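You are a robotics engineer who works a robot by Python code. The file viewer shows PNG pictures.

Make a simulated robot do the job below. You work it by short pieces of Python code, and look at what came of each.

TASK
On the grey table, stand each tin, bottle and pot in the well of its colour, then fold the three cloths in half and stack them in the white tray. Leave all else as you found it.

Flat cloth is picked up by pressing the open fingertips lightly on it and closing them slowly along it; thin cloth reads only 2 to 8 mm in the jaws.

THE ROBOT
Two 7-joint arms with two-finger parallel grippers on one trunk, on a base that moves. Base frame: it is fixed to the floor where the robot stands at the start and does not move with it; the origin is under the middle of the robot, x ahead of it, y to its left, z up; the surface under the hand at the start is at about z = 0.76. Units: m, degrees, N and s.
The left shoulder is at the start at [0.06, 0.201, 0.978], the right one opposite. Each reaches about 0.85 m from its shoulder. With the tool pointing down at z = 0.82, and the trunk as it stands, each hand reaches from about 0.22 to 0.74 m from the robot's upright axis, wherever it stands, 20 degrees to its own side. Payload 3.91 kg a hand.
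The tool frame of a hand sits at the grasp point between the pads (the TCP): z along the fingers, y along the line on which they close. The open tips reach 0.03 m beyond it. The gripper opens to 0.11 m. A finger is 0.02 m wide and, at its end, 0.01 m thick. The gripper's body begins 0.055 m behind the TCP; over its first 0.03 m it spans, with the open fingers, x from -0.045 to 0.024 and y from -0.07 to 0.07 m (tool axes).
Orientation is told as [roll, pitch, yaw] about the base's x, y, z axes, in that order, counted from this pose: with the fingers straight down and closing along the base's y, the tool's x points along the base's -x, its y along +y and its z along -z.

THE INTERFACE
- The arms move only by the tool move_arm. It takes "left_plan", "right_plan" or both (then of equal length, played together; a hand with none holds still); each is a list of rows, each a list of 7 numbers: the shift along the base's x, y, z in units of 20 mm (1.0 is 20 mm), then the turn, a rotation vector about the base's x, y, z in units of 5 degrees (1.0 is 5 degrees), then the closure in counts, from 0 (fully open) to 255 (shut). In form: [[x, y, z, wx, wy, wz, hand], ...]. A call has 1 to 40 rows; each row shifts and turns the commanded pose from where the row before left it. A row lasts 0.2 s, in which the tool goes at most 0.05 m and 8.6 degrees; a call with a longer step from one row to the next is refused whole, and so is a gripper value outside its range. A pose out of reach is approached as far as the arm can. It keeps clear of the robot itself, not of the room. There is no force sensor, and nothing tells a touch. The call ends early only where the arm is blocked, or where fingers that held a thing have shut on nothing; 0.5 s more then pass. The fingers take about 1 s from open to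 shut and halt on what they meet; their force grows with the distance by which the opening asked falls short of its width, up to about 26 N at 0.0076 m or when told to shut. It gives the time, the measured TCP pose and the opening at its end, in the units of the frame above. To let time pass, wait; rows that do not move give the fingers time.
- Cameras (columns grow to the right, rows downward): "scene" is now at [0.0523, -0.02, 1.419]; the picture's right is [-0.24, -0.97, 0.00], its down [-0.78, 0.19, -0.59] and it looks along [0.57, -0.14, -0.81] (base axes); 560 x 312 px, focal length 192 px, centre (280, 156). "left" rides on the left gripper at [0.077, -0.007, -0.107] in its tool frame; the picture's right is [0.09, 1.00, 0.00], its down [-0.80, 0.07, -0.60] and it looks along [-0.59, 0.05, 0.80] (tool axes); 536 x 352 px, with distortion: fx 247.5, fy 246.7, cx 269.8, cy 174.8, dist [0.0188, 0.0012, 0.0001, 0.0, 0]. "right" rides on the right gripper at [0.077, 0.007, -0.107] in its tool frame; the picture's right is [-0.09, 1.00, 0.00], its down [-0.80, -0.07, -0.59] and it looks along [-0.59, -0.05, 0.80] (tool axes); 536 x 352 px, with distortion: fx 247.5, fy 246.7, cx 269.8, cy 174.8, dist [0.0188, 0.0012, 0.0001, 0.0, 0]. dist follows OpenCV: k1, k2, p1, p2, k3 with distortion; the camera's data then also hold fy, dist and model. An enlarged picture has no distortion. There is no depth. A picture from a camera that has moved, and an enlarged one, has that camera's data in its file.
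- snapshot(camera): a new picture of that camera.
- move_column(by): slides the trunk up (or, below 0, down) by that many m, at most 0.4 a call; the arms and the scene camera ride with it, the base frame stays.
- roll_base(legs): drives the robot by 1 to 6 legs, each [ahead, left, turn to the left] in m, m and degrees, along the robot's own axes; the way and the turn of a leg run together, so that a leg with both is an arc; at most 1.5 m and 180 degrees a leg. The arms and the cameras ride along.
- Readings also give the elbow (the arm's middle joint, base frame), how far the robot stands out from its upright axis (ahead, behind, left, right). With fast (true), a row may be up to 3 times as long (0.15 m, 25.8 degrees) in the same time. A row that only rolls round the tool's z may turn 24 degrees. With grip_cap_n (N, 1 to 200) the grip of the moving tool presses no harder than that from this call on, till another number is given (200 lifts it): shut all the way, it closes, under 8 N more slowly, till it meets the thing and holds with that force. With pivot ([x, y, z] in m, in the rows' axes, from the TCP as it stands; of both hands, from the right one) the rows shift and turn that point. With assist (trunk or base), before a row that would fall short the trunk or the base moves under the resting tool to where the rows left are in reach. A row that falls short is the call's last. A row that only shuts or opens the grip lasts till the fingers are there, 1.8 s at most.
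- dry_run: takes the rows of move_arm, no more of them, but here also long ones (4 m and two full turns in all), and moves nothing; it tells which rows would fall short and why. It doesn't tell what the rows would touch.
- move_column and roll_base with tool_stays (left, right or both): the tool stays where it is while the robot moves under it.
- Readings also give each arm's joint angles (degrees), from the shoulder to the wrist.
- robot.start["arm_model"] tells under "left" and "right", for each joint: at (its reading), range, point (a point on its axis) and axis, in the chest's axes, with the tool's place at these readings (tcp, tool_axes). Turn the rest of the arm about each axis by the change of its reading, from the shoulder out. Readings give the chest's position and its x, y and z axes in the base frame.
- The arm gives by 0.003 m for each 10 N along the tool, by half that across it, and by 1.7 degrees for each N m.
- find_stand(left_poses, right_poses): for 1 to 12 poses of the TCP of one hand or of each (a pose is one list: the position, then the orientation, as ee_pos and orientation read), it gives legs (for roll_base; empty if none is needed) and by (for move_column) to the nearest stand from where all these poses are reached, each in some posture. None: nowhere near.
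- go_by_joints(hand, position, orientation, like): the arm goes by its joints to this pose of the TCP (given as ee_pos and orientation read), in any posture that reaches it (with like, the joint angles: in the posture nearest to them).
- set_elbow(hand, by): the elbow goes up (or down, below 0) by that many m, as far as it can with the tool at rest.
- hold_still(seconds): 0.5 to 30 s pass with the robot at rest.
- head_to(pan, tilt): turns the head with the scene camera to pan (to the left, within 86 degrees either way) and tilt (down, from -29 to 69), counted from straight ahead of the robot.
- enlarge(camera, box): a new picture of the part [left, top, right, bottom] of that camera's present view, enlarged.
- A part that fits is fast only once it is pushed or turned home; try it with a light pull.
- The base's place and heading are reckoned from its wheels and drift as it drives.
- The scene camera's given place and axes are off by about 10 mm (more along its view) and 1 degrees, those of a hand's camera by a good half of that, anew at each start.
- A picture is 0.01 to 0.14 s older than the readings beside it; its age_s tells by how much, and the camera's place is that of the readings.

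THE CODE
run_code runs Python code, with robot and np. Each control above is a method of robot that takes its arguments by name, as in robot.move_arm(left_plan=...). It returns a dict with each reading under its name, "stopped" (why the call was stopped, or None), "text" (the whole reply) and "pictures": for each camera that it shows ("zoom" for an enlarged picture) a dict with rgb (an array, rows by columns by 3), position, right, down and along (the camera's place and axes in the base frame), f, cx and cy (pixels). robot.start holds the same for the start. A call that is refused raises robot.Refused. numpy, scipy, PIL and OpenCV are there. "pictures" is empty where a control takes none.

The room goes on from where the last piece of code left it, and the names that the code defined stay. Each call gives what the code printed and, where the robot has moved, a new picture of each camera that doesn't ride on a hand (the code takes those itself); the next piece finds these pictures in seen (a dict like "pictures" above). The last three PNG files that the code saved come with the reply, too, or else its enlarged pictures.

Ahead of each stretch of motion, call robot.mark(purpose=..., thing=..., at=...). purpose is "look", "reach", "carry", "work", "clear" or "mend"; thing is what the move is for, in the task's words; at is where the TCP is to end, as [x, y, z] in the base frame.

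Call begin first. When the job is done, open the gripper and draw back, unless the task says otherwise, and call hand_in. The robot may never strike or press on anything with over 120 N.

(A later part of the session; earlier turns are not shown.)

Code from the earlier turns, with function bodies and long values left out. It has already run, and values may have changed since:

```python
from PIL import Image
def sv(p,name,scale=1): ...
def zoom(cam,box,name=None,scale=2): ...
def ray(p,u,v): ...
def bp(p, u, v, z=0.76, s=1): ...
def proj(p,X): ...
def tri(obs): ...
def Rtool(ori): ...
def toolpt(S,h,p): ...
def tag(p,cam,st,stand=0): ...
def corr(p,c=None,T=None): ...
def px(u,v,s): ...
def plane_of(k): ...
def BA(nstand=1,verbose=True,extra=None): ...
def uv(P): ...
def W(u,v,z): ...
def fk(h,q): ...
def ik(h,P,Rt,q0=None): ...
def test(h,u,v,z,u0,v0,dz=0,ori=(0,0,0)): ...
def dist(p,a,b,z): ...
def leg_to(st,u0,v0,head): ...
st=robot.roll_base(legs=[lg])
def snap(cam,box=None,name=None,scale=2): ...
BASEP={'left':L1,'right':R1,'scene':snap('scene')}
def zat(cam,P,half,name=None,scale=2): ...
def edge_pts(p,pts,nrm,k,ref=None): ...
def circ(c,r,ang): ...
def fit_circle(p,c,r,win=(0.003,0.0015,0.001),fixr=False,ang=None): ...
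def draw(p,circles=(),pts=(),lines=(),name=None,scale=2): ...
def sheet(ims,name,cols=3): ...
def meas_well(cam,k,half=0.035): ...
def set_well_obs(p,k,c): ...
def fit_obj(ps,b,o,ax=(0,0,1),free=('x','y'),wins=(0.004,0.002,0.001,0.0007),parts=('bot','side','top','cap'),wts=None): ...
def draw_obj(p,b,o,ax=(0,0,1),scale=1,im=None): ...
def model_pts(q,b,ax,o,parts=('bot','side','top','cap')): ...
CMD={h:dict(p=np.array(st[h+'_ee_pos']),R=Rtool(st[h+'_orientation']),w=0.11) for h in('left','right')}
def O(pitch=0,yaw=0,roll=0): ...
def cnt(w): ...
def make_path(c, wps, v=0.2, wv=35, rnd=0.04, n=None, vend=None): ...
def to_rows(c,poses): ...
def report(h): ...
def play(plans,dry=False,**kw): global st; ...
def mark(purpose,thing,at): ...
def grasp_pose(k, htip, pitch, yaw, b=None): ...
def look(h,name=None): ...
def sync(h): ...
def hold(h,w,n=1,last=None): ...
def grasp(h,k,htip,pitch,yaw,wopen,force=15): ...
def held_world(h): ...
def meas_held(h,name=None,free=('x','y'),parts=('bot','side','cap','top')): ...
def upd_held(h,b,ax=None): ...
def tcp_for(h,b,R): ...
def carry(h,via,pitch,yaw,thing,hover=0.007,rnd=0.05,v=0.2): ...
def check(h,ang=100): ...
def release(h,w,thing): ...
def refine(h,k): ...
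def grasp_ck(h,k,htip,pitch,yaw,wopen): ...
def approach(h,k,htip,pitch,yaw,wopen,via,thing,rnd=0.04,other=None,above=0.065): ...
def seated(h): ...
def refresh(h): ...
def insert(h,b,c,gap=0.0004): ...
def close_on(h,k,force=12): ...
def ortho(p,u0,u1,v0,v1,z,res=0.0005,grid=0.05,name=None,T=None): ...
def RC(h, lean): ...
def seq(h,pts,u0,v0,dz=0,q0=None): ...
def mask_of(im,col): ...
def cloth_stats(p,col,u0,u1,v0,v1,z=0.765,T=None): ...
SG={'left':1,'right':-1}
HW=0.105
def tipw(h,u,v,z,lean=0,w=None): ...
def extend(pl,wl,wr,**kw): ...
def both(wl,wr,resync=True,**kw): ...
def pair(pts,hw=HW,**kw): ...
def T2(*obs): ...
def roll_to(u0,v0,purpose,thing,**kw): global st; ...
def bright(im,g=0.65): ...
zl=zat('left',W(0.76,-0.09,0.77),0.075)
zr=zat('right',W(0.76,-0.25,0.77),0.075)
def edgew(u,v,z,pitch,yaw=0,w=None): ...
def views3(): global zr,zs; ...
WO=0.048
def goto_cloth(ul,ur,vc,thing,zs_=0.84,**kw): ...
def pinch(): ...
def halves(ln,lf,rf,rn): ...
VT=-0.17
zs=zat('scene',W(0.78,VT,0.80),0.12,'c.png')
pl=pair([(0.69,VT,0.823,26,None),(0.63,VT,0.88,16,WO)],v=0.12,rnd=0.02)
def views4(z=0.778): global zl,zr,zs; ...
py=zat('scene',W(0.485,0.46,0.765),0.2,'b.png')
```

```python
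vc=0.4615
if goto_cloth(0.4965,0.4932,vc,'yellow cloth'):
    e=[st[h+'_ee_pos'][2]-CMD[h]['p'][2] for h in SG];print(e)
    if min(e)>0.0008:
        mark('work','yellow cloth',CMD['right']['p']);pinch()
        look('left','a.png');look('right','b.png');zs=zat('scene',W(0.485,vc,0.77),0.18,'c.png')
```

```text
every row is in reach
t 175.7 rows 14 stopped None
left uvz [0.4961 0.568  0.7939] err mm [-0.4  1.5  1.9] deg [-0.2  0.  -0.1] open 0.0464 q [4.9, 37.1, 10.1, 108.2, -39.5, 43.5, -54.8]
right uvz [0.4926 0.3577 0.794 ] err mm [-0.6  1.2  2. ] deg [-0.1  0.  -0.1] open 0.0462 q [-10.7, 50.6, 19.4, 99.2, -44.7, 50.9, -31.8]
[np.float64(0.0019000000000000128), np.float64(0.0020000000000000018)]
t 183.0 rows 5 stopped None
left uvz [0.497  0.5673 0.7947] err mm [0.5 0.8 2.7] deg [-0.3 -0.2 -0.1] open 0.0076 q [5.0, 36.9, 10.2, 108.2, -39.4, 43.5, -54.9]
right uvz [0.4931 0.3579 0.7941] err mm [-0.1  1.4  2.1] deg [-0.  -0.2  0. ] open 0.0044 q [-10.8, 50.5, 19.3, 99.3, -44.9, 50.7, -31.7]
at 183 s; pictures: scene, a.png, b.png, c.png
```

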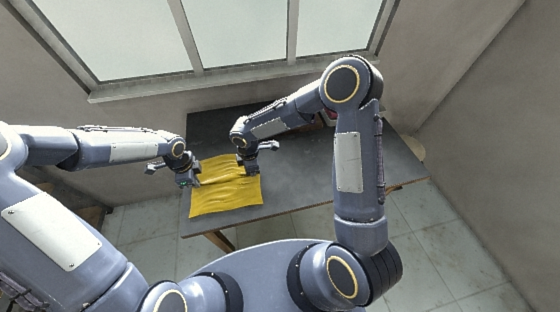

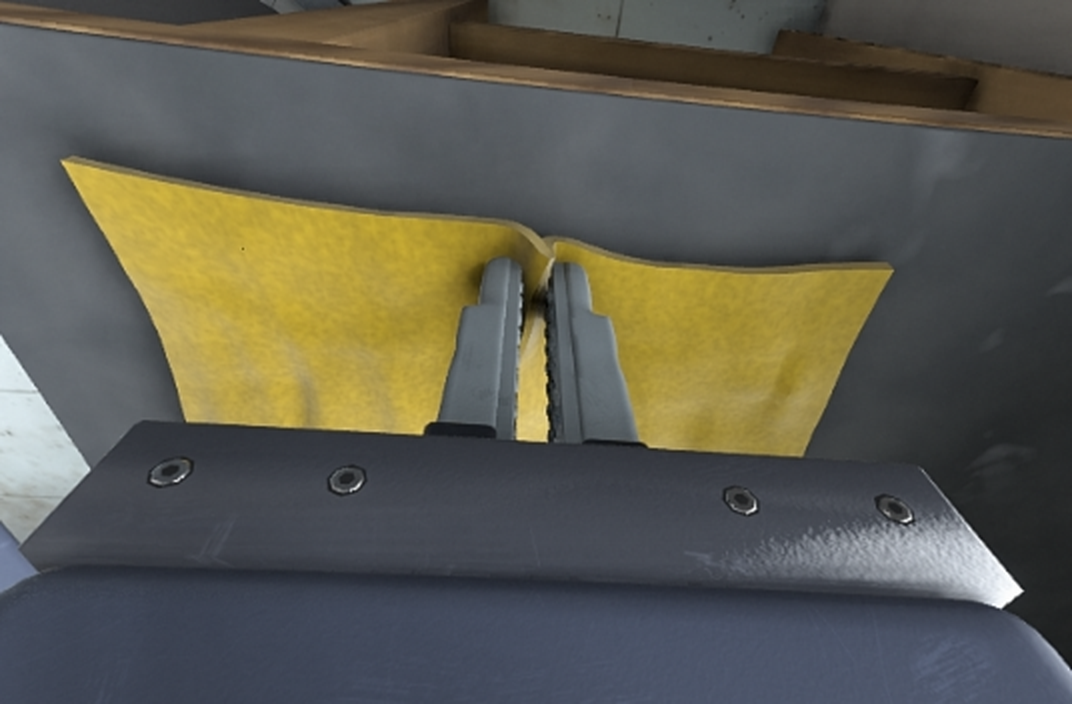

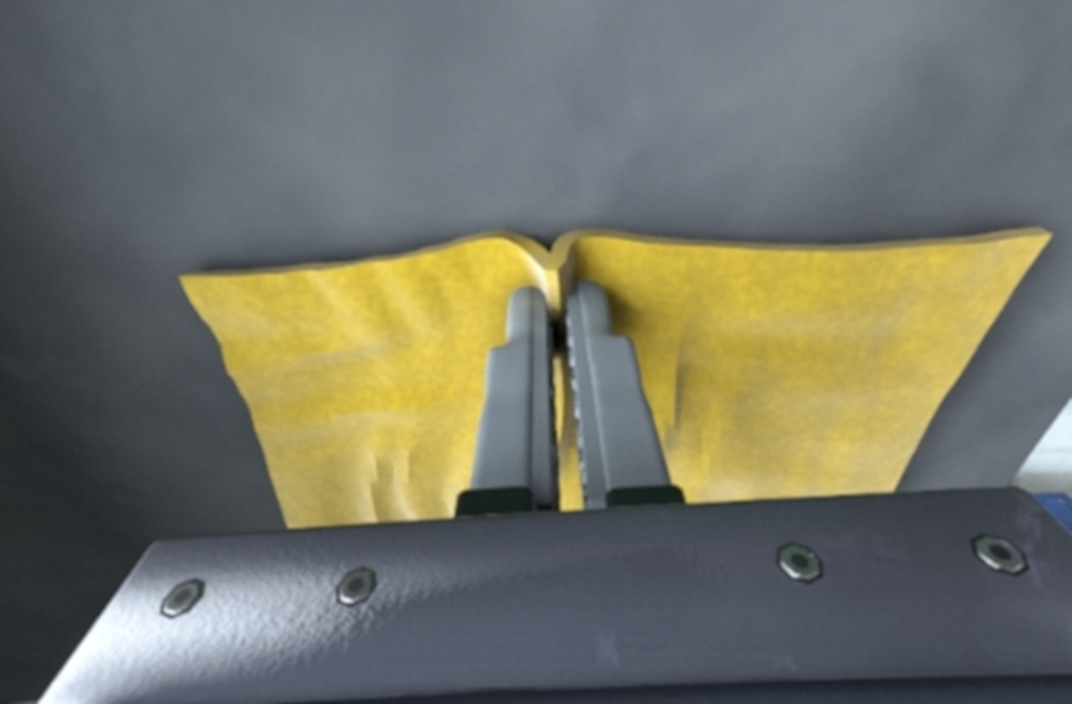

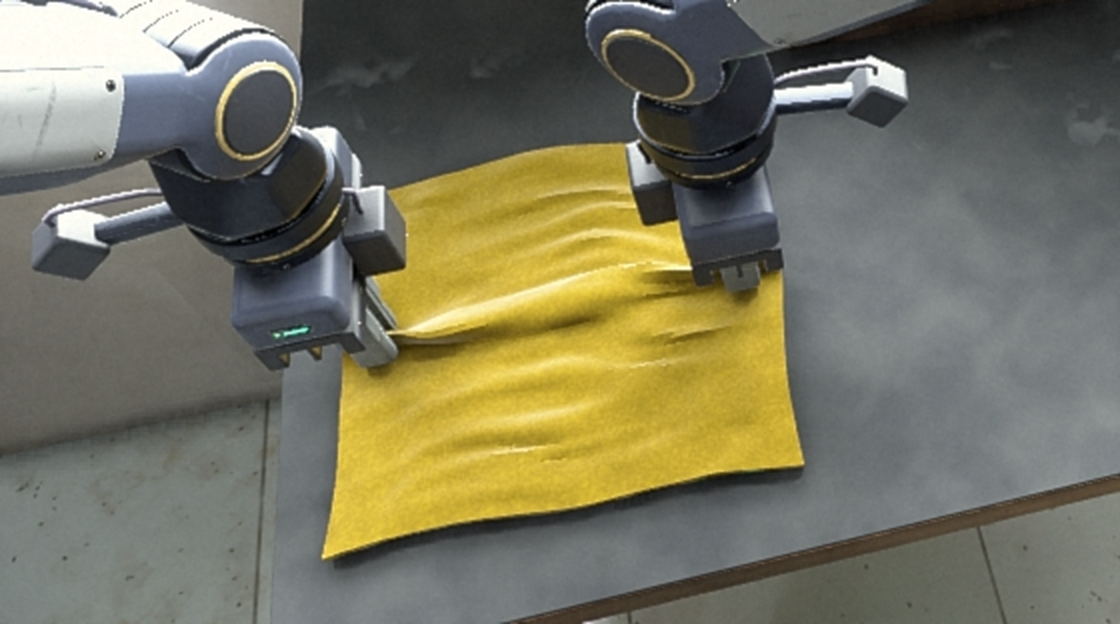

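```python
halves((62,161),(893,268),(180,277),(1053,235))
pl=pair([(0.495,vc,0.92,0,None),(0.52,vc-0.06,0.955,5,None)],resync=False,v=0.12,rnd=0.04)
mark('work','yellow cloth',pl['right'][-1][0]);play(pl)
look('left','a.png');look('right','b.png')
if min(st['left_opening'],st['right_opening'])>0.002 and st['stopped'] is None:
    roll_to(0.05,-0.085,'carry','yellow cloth')
    look('left','a.png');look('right','b.png')
    pt=zat('scene',W(0.75,-0.15,0.79),0.15)
    Image.fromarray(bright(ortho(pt,0.58,0.92,-0.38,0.20,0.80,res=0.0005))).save('c.png')
```

```text
left near [0.3732 0.5938 0.765 ] far [0.6027 0.5832 0.765 ] near half 0.1238 far half 0.1057
right near [0.3639 0.347  0.765 ] far [0.5969 0.3364 0.765 ] near half 0.1292 far half 0.1038
t 185.9 rows 12 stopped None
left uvz [0.5169 0.5069 0.9851] err mm [-0.5  0.4  0.2] deg [-0.2 -0.  -0. ] open 0.0046 q [-5.7, 23.5, 19.3, 93.7, -29.8, 70.2, -54.3]
right uvz [0.5174 0.2977 0.9858] err mm [-0.   1.2  0.9] deg [-0.3 -0.1  0. ] open 0.0042 q [-5.9, 29.2, 27.8, 90.3, -34.8, 73.4, -47.4]
t 189.9 stand [ 0.05   -0.0812  0.    ] -19.8 None
left uvz [0.5175 0.0498 0.9851] err mm [0. 0. 0.] deg [0. 0. 0.] open 0.0046 q [-5.6, 23.5, 19.3, 93.6, -29.8, 70.2, -54.5]
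right uvz [ 0.5216 -0.16    0.9854] err mm [0. 0. 0.] deg [0. 0. 0.] open 0.0042 q [-5.7, 29.2, 27.8, 90.4, -34.6, 73.2, -47.5]
at 191 s; pictures: scene, a.png, b.png, c.png
```

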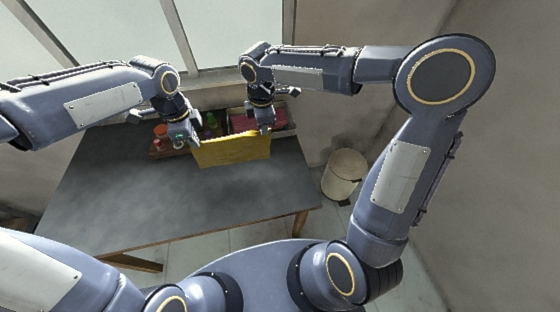

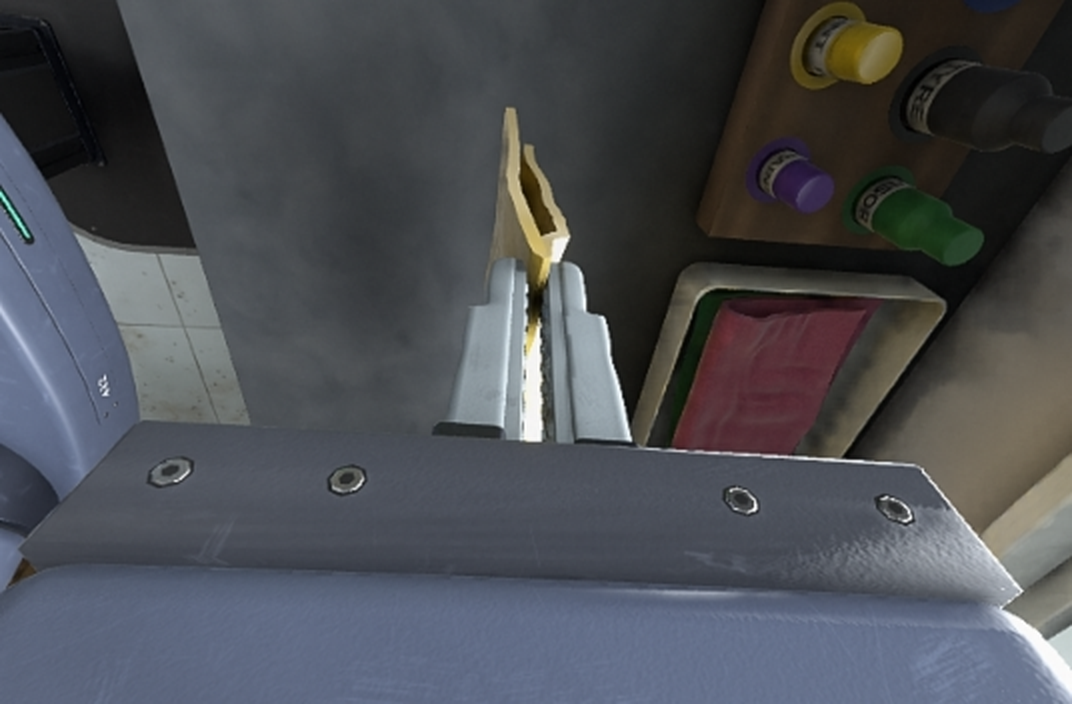

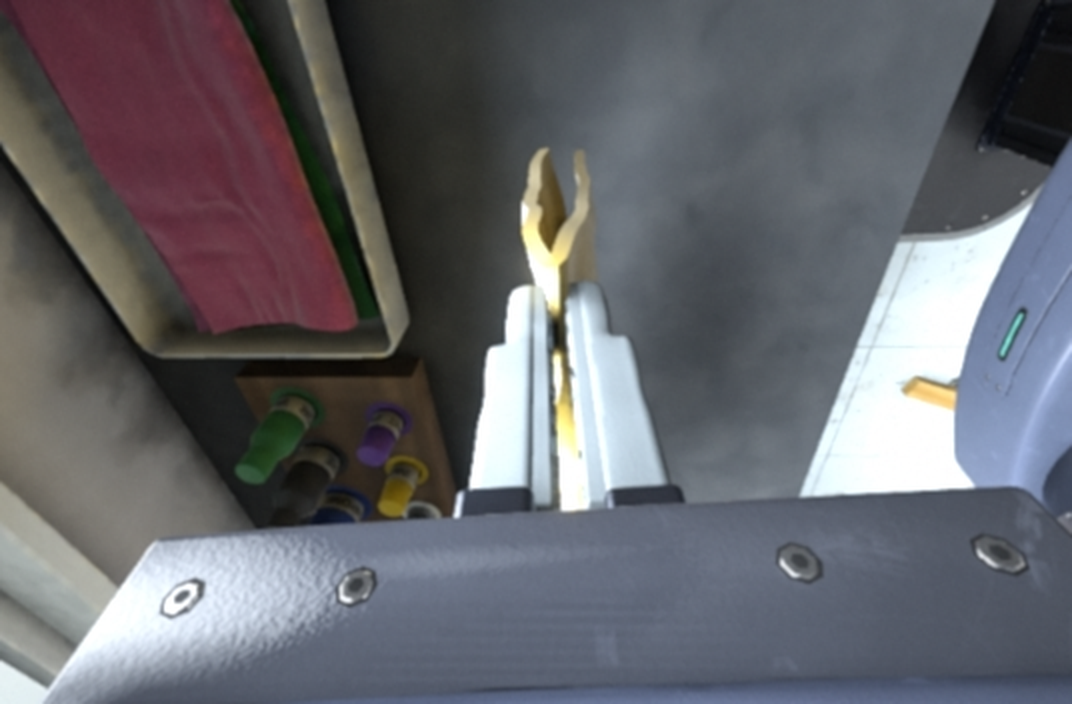

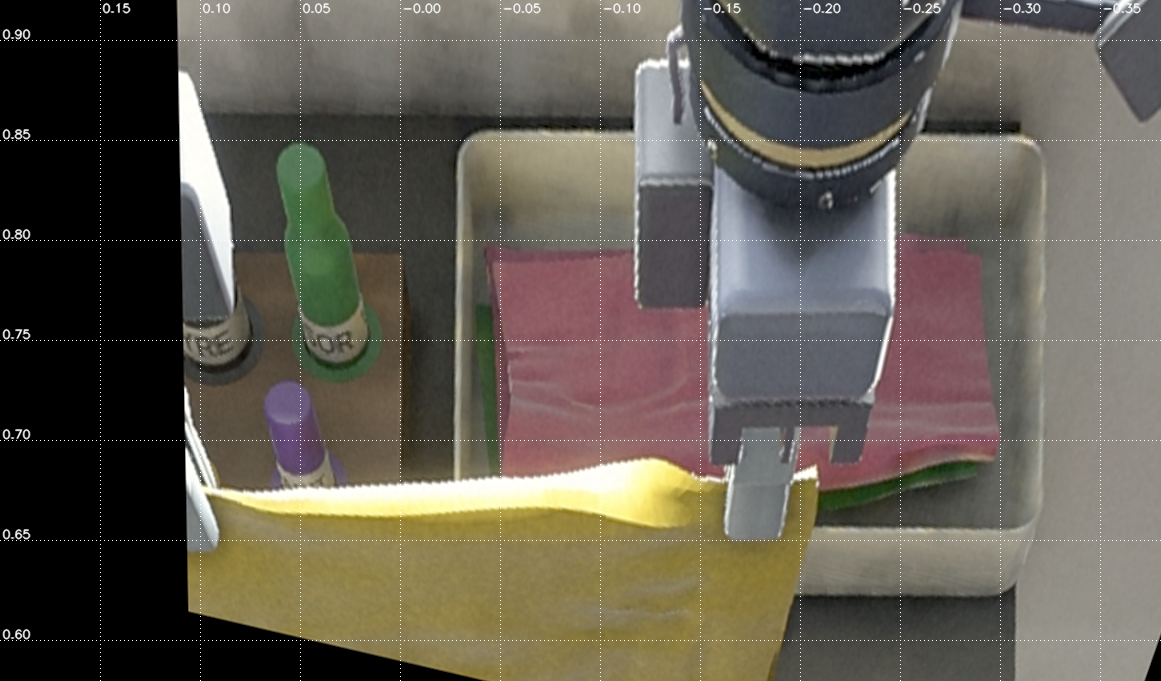

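```python
VT=-0.1735
pl=pair([(0.60,VT,0.962,16,None),(0.83,VT,0.958,40,None)],v=0.14,rnd=0.05)
r=play(pl,dry=True)
if 'every row' in r['text']:
    mark('carry','yellow cloth',tipw('right',0.702,VT-HW,0.801,27)[0]);play(pl)
    look('left','a.png');look('right','b.png');zs=zat('scene',W(0.78,VT,0.85),0.16,'c.png')
```

```text
every row is in reach
t 194.8 rows 16 stopped None
left uvz [ 0.8105 -0.0687  0.9813] err mm [-0.2 -0.2  0.3] deg [-0. -0. -0.] open 0.0044 q [-19.1, 64.2, 11.8, 37.5, -50.9, 53.7, -54.0]
right uvz [ 0.811  -0.2789  0.9806] err mm [ 0.2 -0.4 -0.4] deg [-0.   0.1  0.2] open 0.0042 q [2.6, 51.4, 19.5, 51.6, -49.2, 46.0, -68.0]
at 195 s; pictures: scene, a.png, b.png, c.png
```

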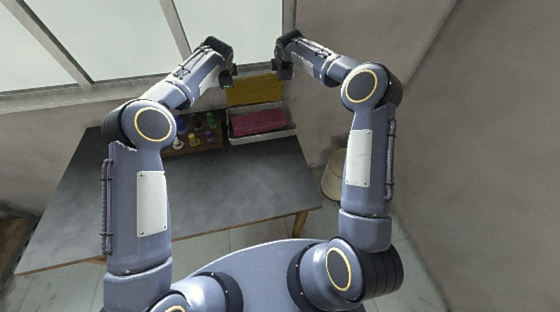

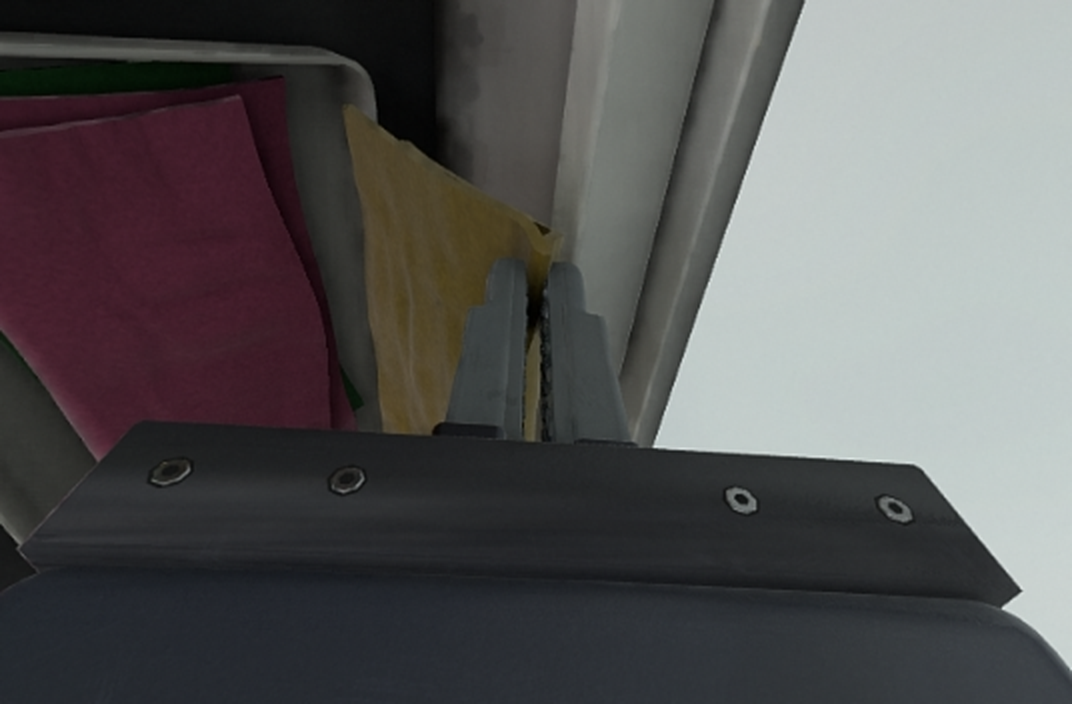

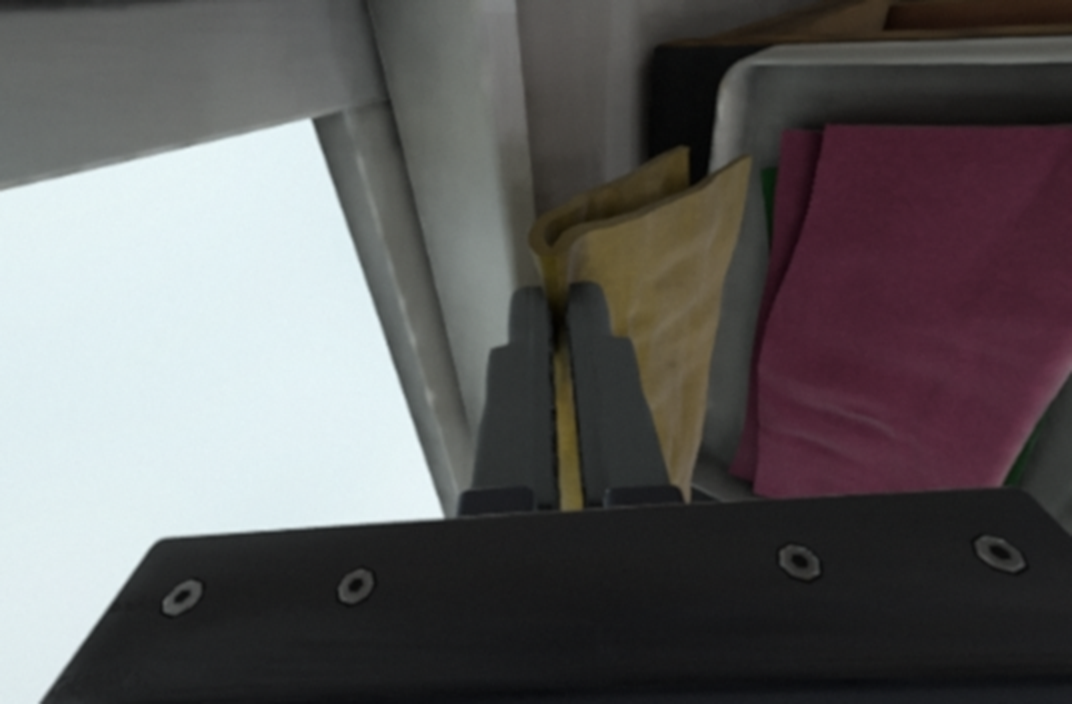

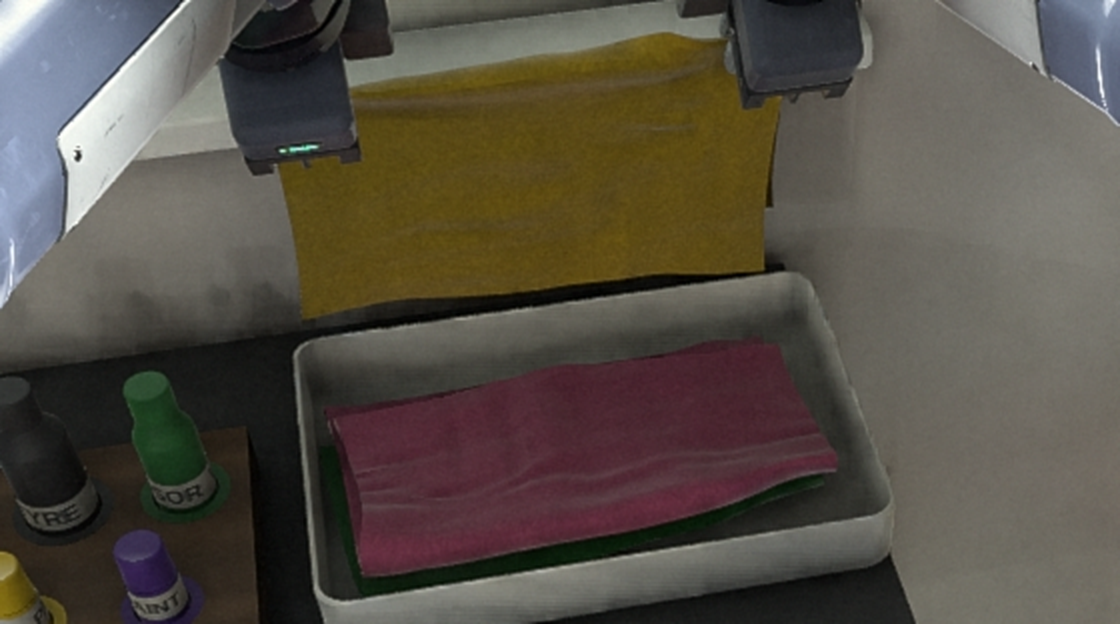

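```python
print('pink top L',T2((zs,333,417),(BASEP['left'],240,96)),'R',T2((zs,779,344),(BASEP['right'],824,125)))
print('nearL',T2((zs,303,320),(BASEP['left'],344,104)),'nearR',T2((zs,764,270),(BASEP['right'],751,156)))
pl=pair([(0.828,VT,0.917,38,None),(0.797,VT,0.894,36,None),(0.769,VT,0.864,34,None)],v=0.06,rnd=0.012)
play(pl)
look('left');look('right');Image.fromarray(bright(draw(zat('left',W(0.80,-0.07,0.81),0.06)))).save('a.png');Image.fromarray(bright(draw(zat('right',W(0.80,-0.275,0.81),0.06)))).save('b.png');zs=zat('scene',W(0.78,VT,0.80),0.12,'c.png')
```

```text
pink top L (array([ 0.7987, -0.0452,  0.7912]), [0.0003, 0.0003]) R (array([ 0.8084, -0.2943,  0.7861]), [0.0013, 0.0013])
nearL (array([ 0.8264, -0.0407,  0.8354]), [0.0004, 0.0004]) nearR (array([ 0.8253, -0.2895,  0.8253]), [0.0011, 0.0011])
t 198.2 rows 13 stopped None
left uvz [ 0.7517 -0.0688  0.8891] err mm [-0.5 -0.3  0.2] deg [-0.1 -0.1  0. ] open 0.0044 q [-17.3, 60.0, 9.2, 60.8, -55.4, 44.1, -40.1]
right uvz [ 0.7519 -0.2792  0.889 ] err mm [-0.3 -0.7  0.1] deg [-0.1 -0.3  0.1] open 0.0042 q [5.5, 48.2, 15.5, 72.0, -54.5, 36.1, -56.4]
at 198 s; pictures: scene, a.png, b.png, c.png
```

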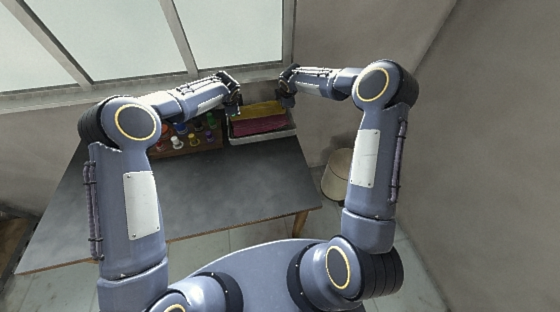

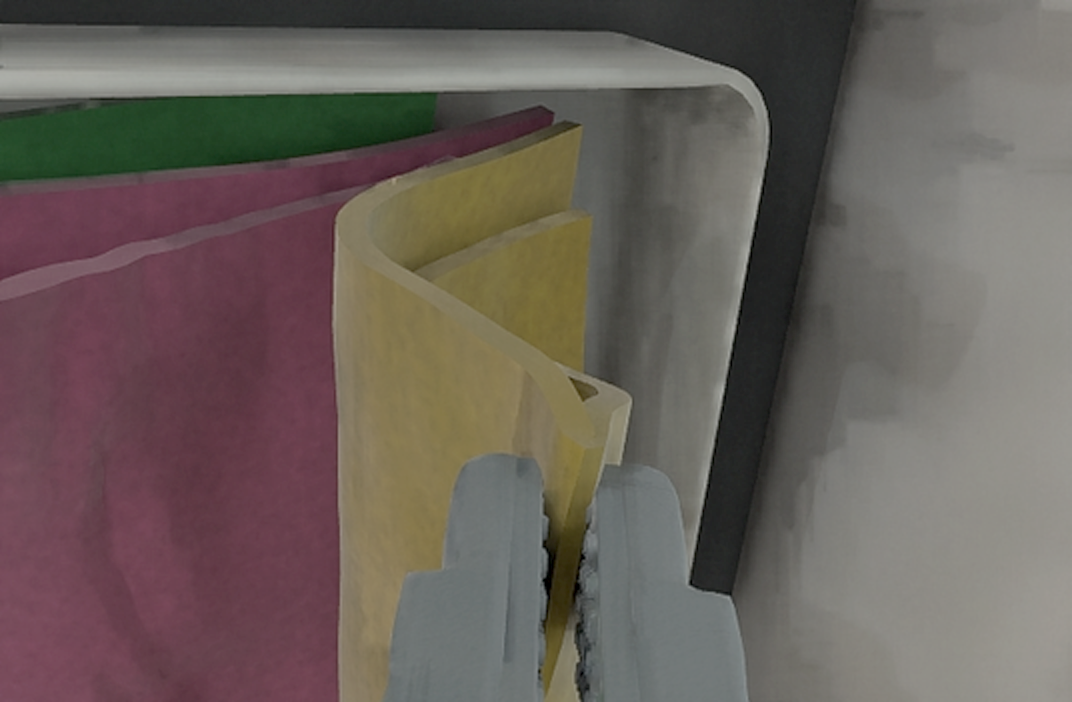

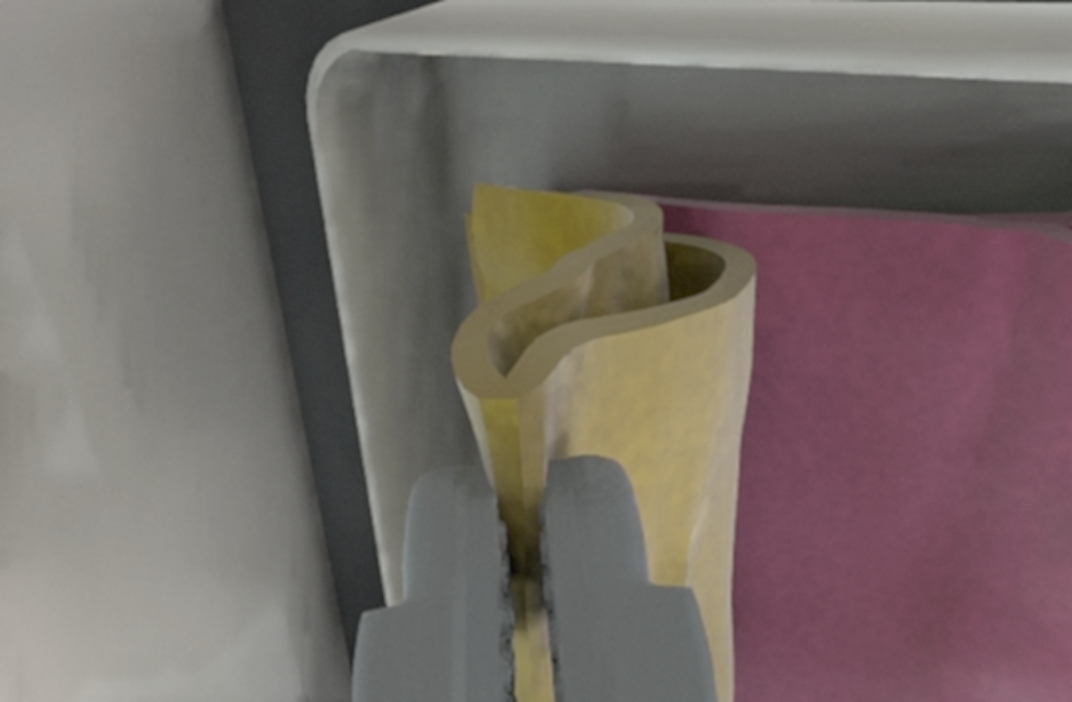

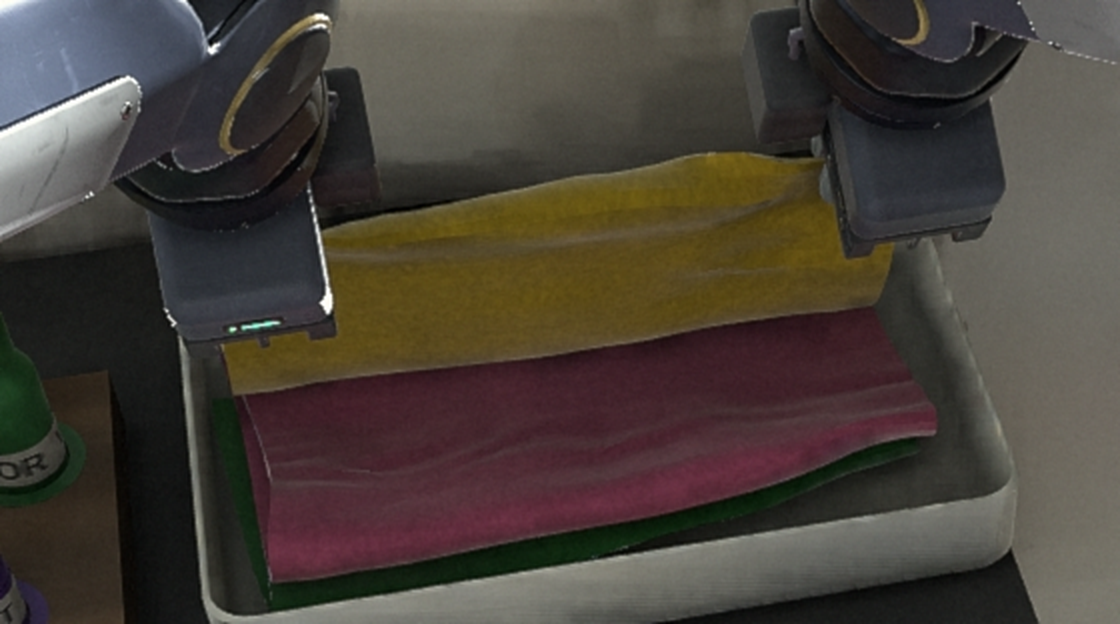

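```python
pl=pair([(0.732,VT,0.829,30,None),(0.70,VT,0.807,28,None)],v=0.06,rnd=0.012)
for h in SG: pl[h]+=[(pl[h][-1][0],pl[h][-1][1],0.022)]
play(pl)
pl=pair([(0.684,VT,0.84,26,None),(0.625,VT,0.895,16,0.05)],v=0.12,rnd=0.02)
mark('clear','yellow cloth',pl['right'][-1][0]);play(pl)
views4(0.797)
```

```text
t 201.2 rows 11 stopped None
left uvz [ 0.6863 -0.0681  0.8336] err mm [0.3 0.4 0.1] deg [0.2 0.1 0. ] open 0.0216 q [-18.5, 57.4, 6.2, 75.9, -56.5, 39.5, -31.5]
right uvz [ 0.6853 -0.2785  0.8334] err mm [-0.6  0.  -0.1] deg [0.2 0.1 0.1] open 0.0221 q [5.7, 45.3, 11.3, 86.3, -56.5, 31.1, -49.4]
t 203.9 rows 8 stopped None
left uvz [ 0.6169 -0.0682  0.9231] err mm [ 0.1  0.3 -0.7] deg [0.2 0.2 0. ] open 0.0485 q [-18.1, 45.8, 15.0, 78.0, -42.6, 59.5, -41.6]
right uvz [ 0.6169 -0.2783  0.9237] err mm [ 0.1  0.2 -0.1] deg [ 0.2 -0.2  0.1] open 0.051 q [7.5, 32.6, 20.3, 88.4, -41.3, 53.6, -61.1]
at 204 s; pictures: scene, a.png, b.png, c.png
```

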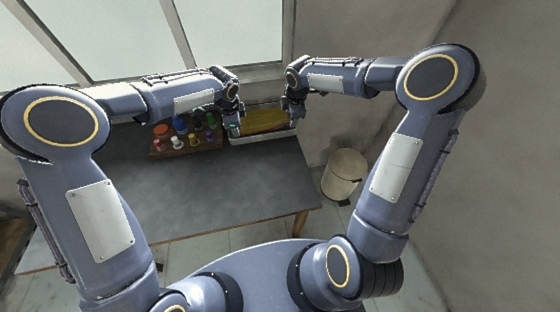

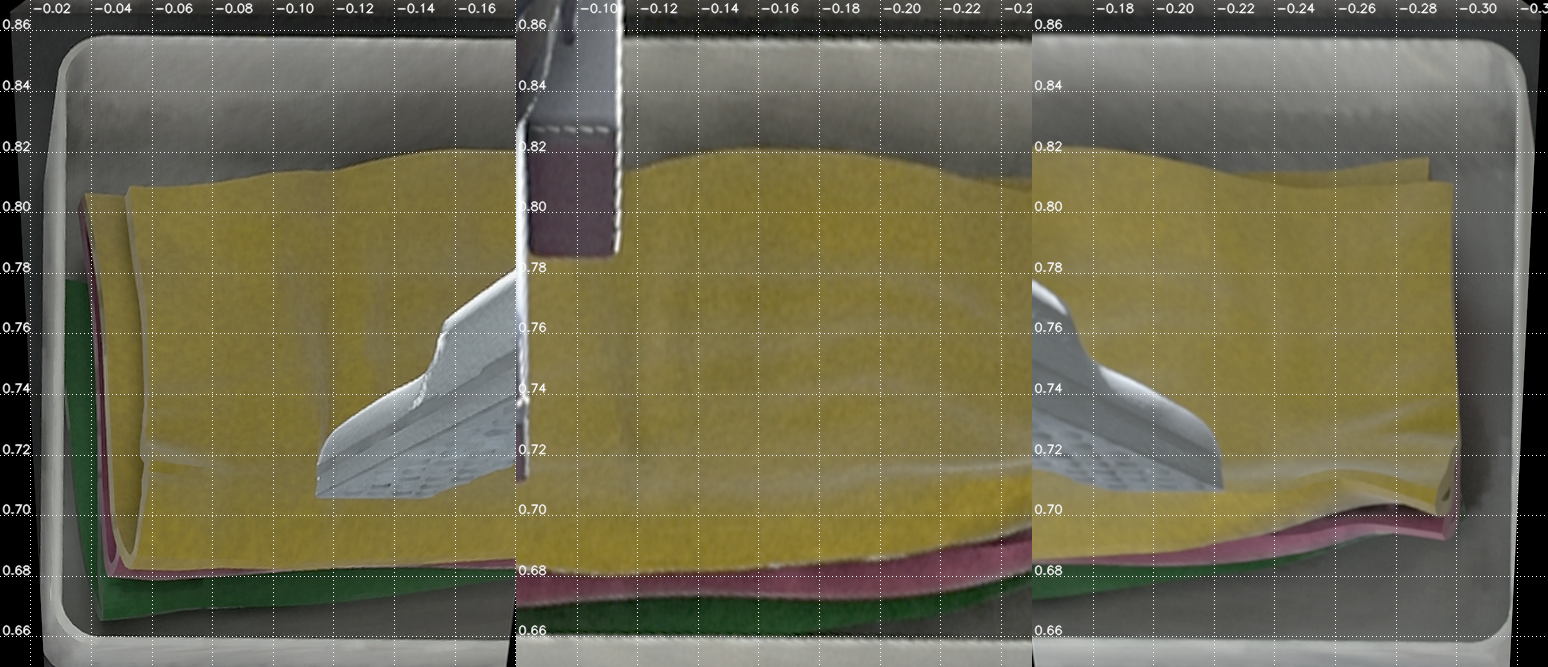

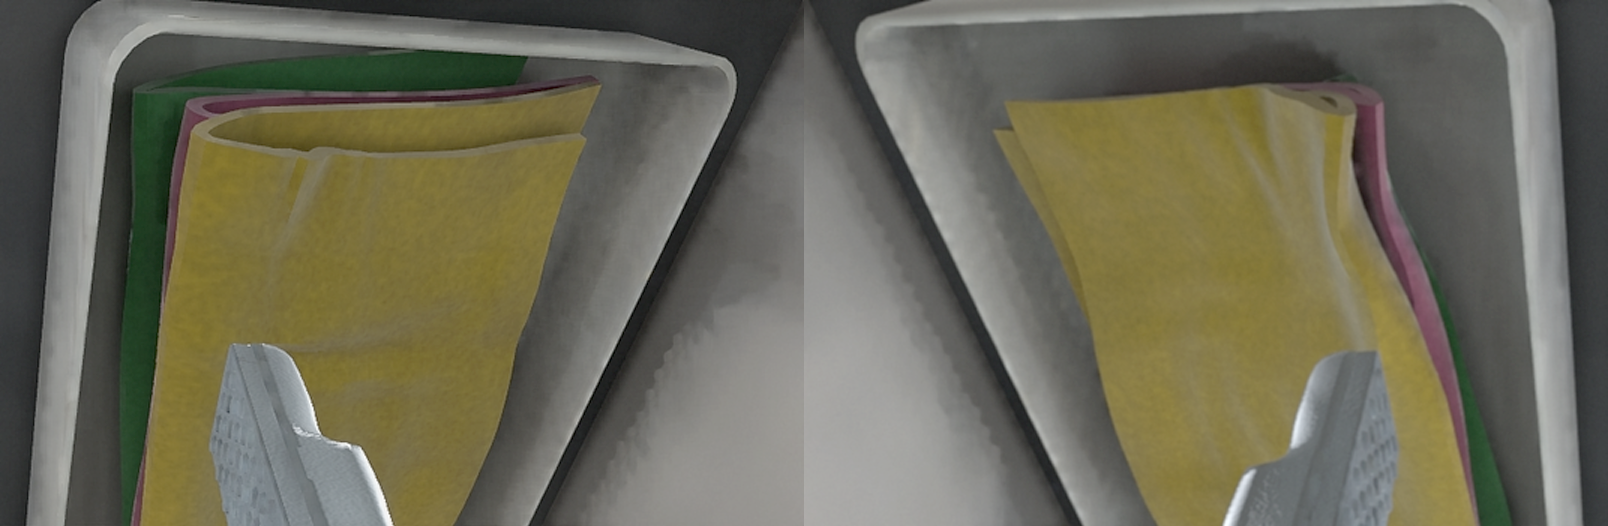

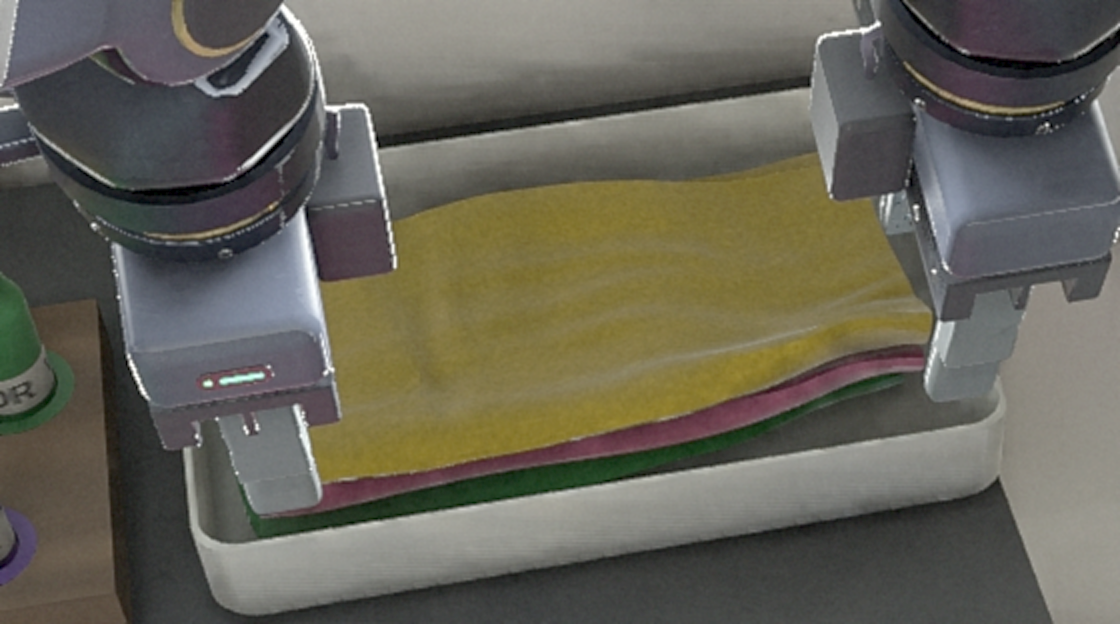

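```python
pl=both([tipw('left',0.43,-0.02,0.95,0,0.11)],[tipw('right',0.43,-0.29,0.95,0,0.11)],v=0.18)
r=play(pl,dry=True)
if 'every row' in r['text']:
    mark('clear','cloths in the white tray',pl['right'][-1][0]);play(pl)
look('left','c.png');look('right')
Image.fromarray(bright(draw(zat('scene',W(0.75,0.0,0.80),0.2)),0.75)).save('a.png')
Image.fromarray(bright(draw(zat('scene',W(0.73,0.15,0.81),0.09)),0.75)).save('b.png')
```

```text
every row is in reach
t 206.3 rows 9 stopped None
left uvz [ 0.4302 -0.0202  0.9808] err mm [ 0.2 -0.2  0.8] deg [ 0.1  0.  -0. ] open 0.1077 q [-15.4, 21.2, 22.0, 103.3, -25.2, 71.4, -42.1]
right uvz [ 0.4298 -0.2896  0.9805] err mm [-0.2  0.4  0.5] deg [0.2 0.1 0. ] open 0.1081 q [10.9, 7.5, 24.2, 109.2, -23.8, 70.4, -67.3]
at 206 s; pictures: scene, c.png, a.png, b.png
```

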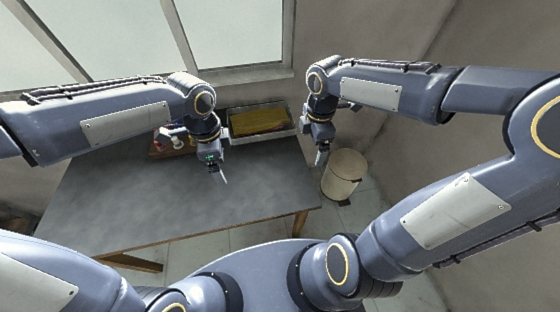

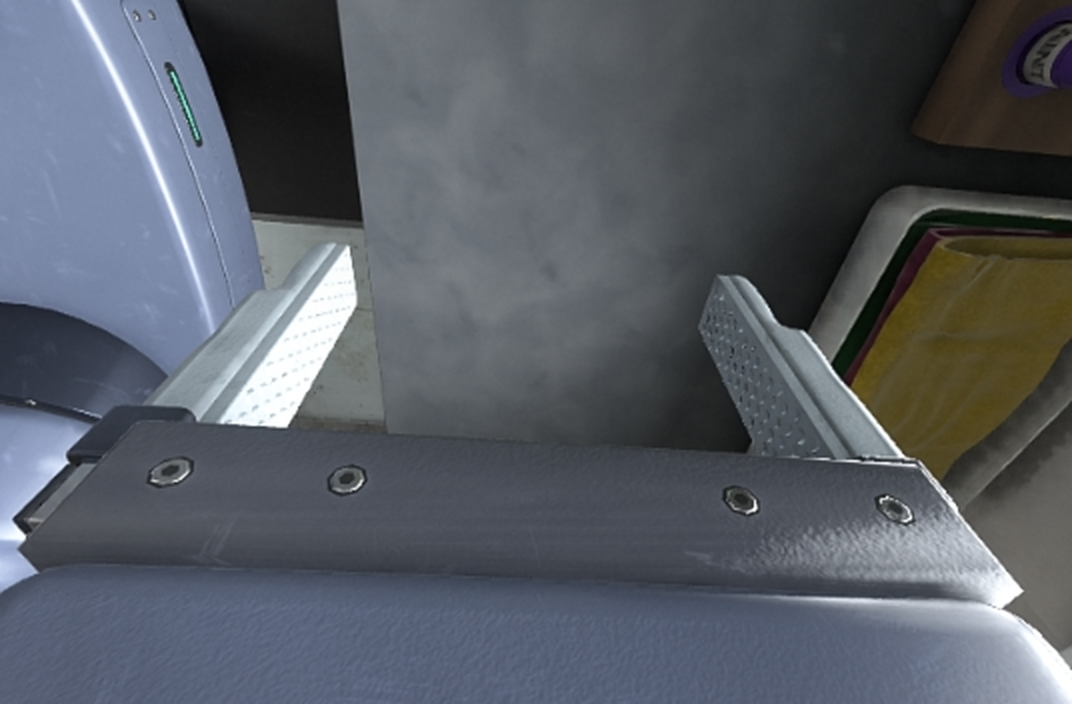

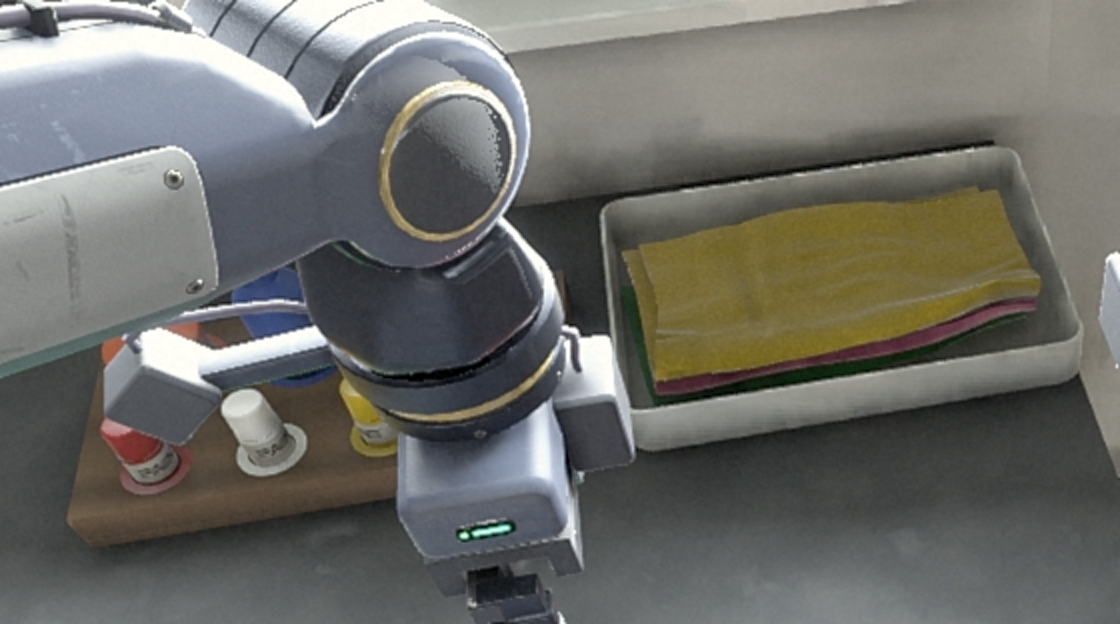

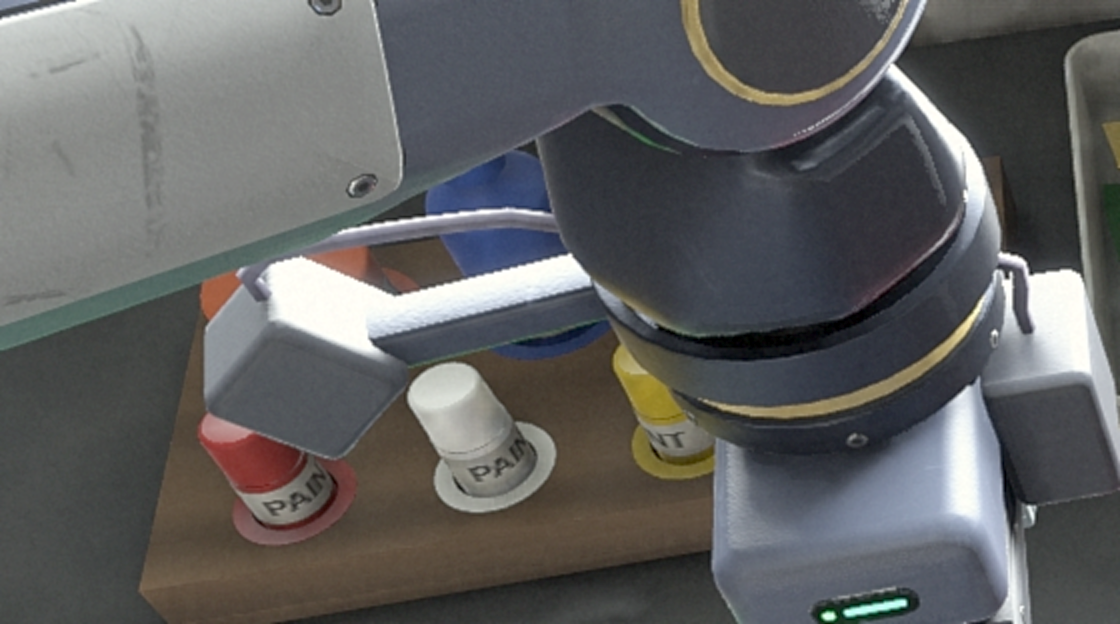

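```python
Image.fromarray(bright(draw(zat('right',W(0.73,0.1,0.80),0.12)),0.7)).save('a.png');Image.fromarray(bright(draw(BASEP['right']),0.8)).save('b.png')
```

```text
at 206 s; pictures: a.png, b.png
```

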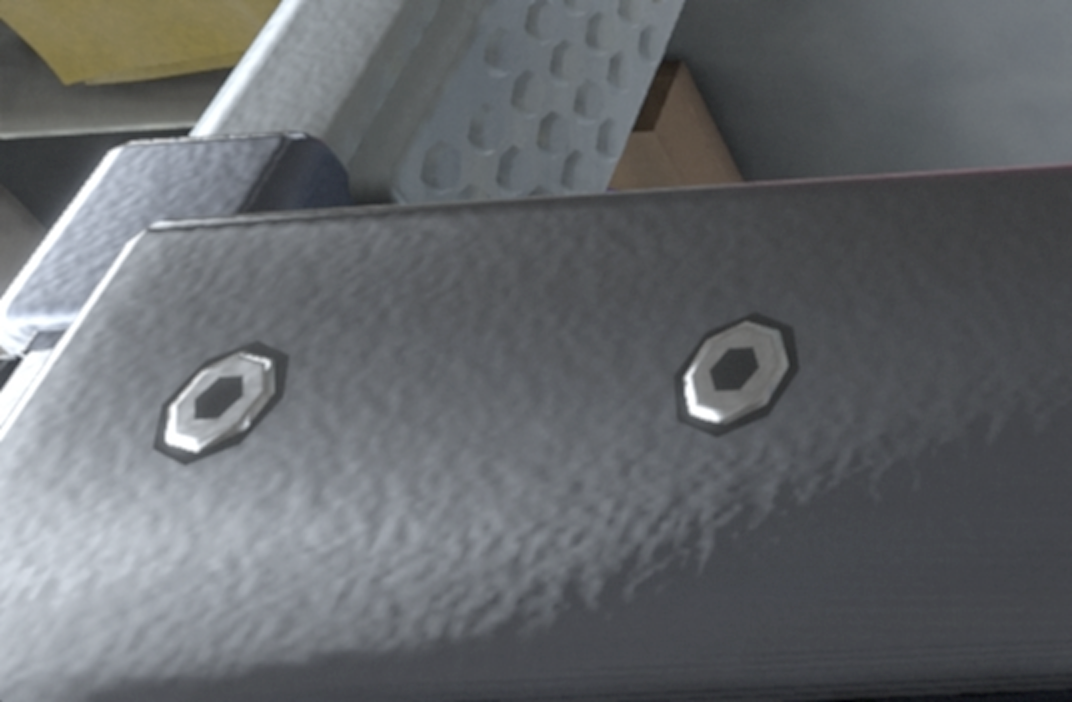

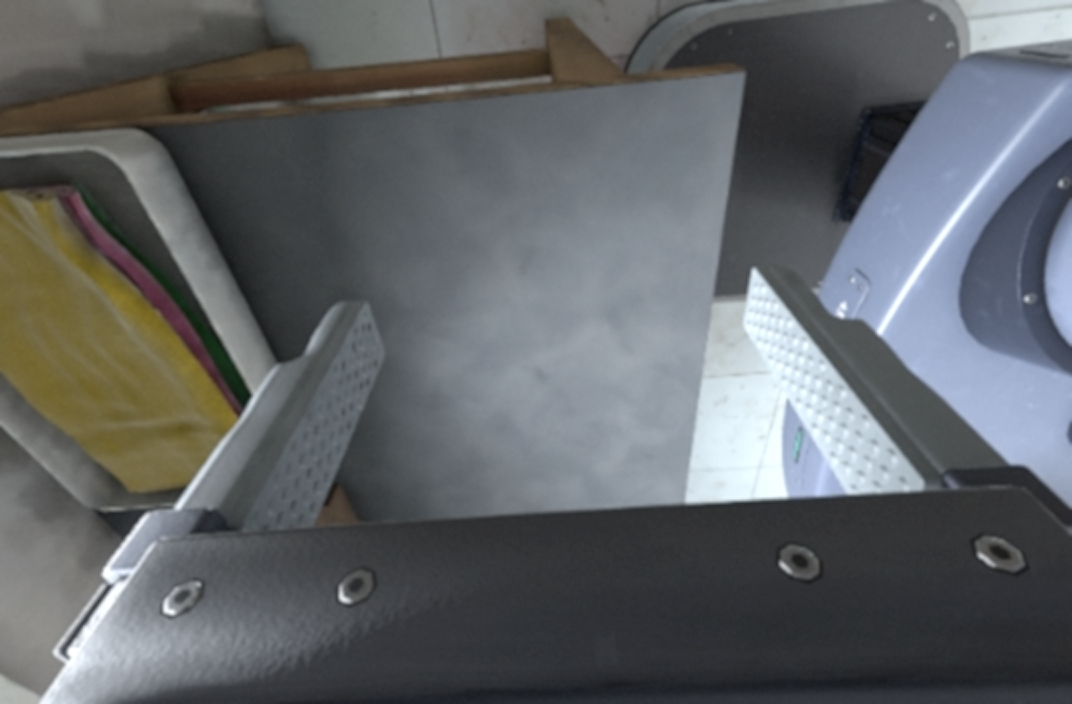

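Request:
hand_in()

```text
Handed in.
```

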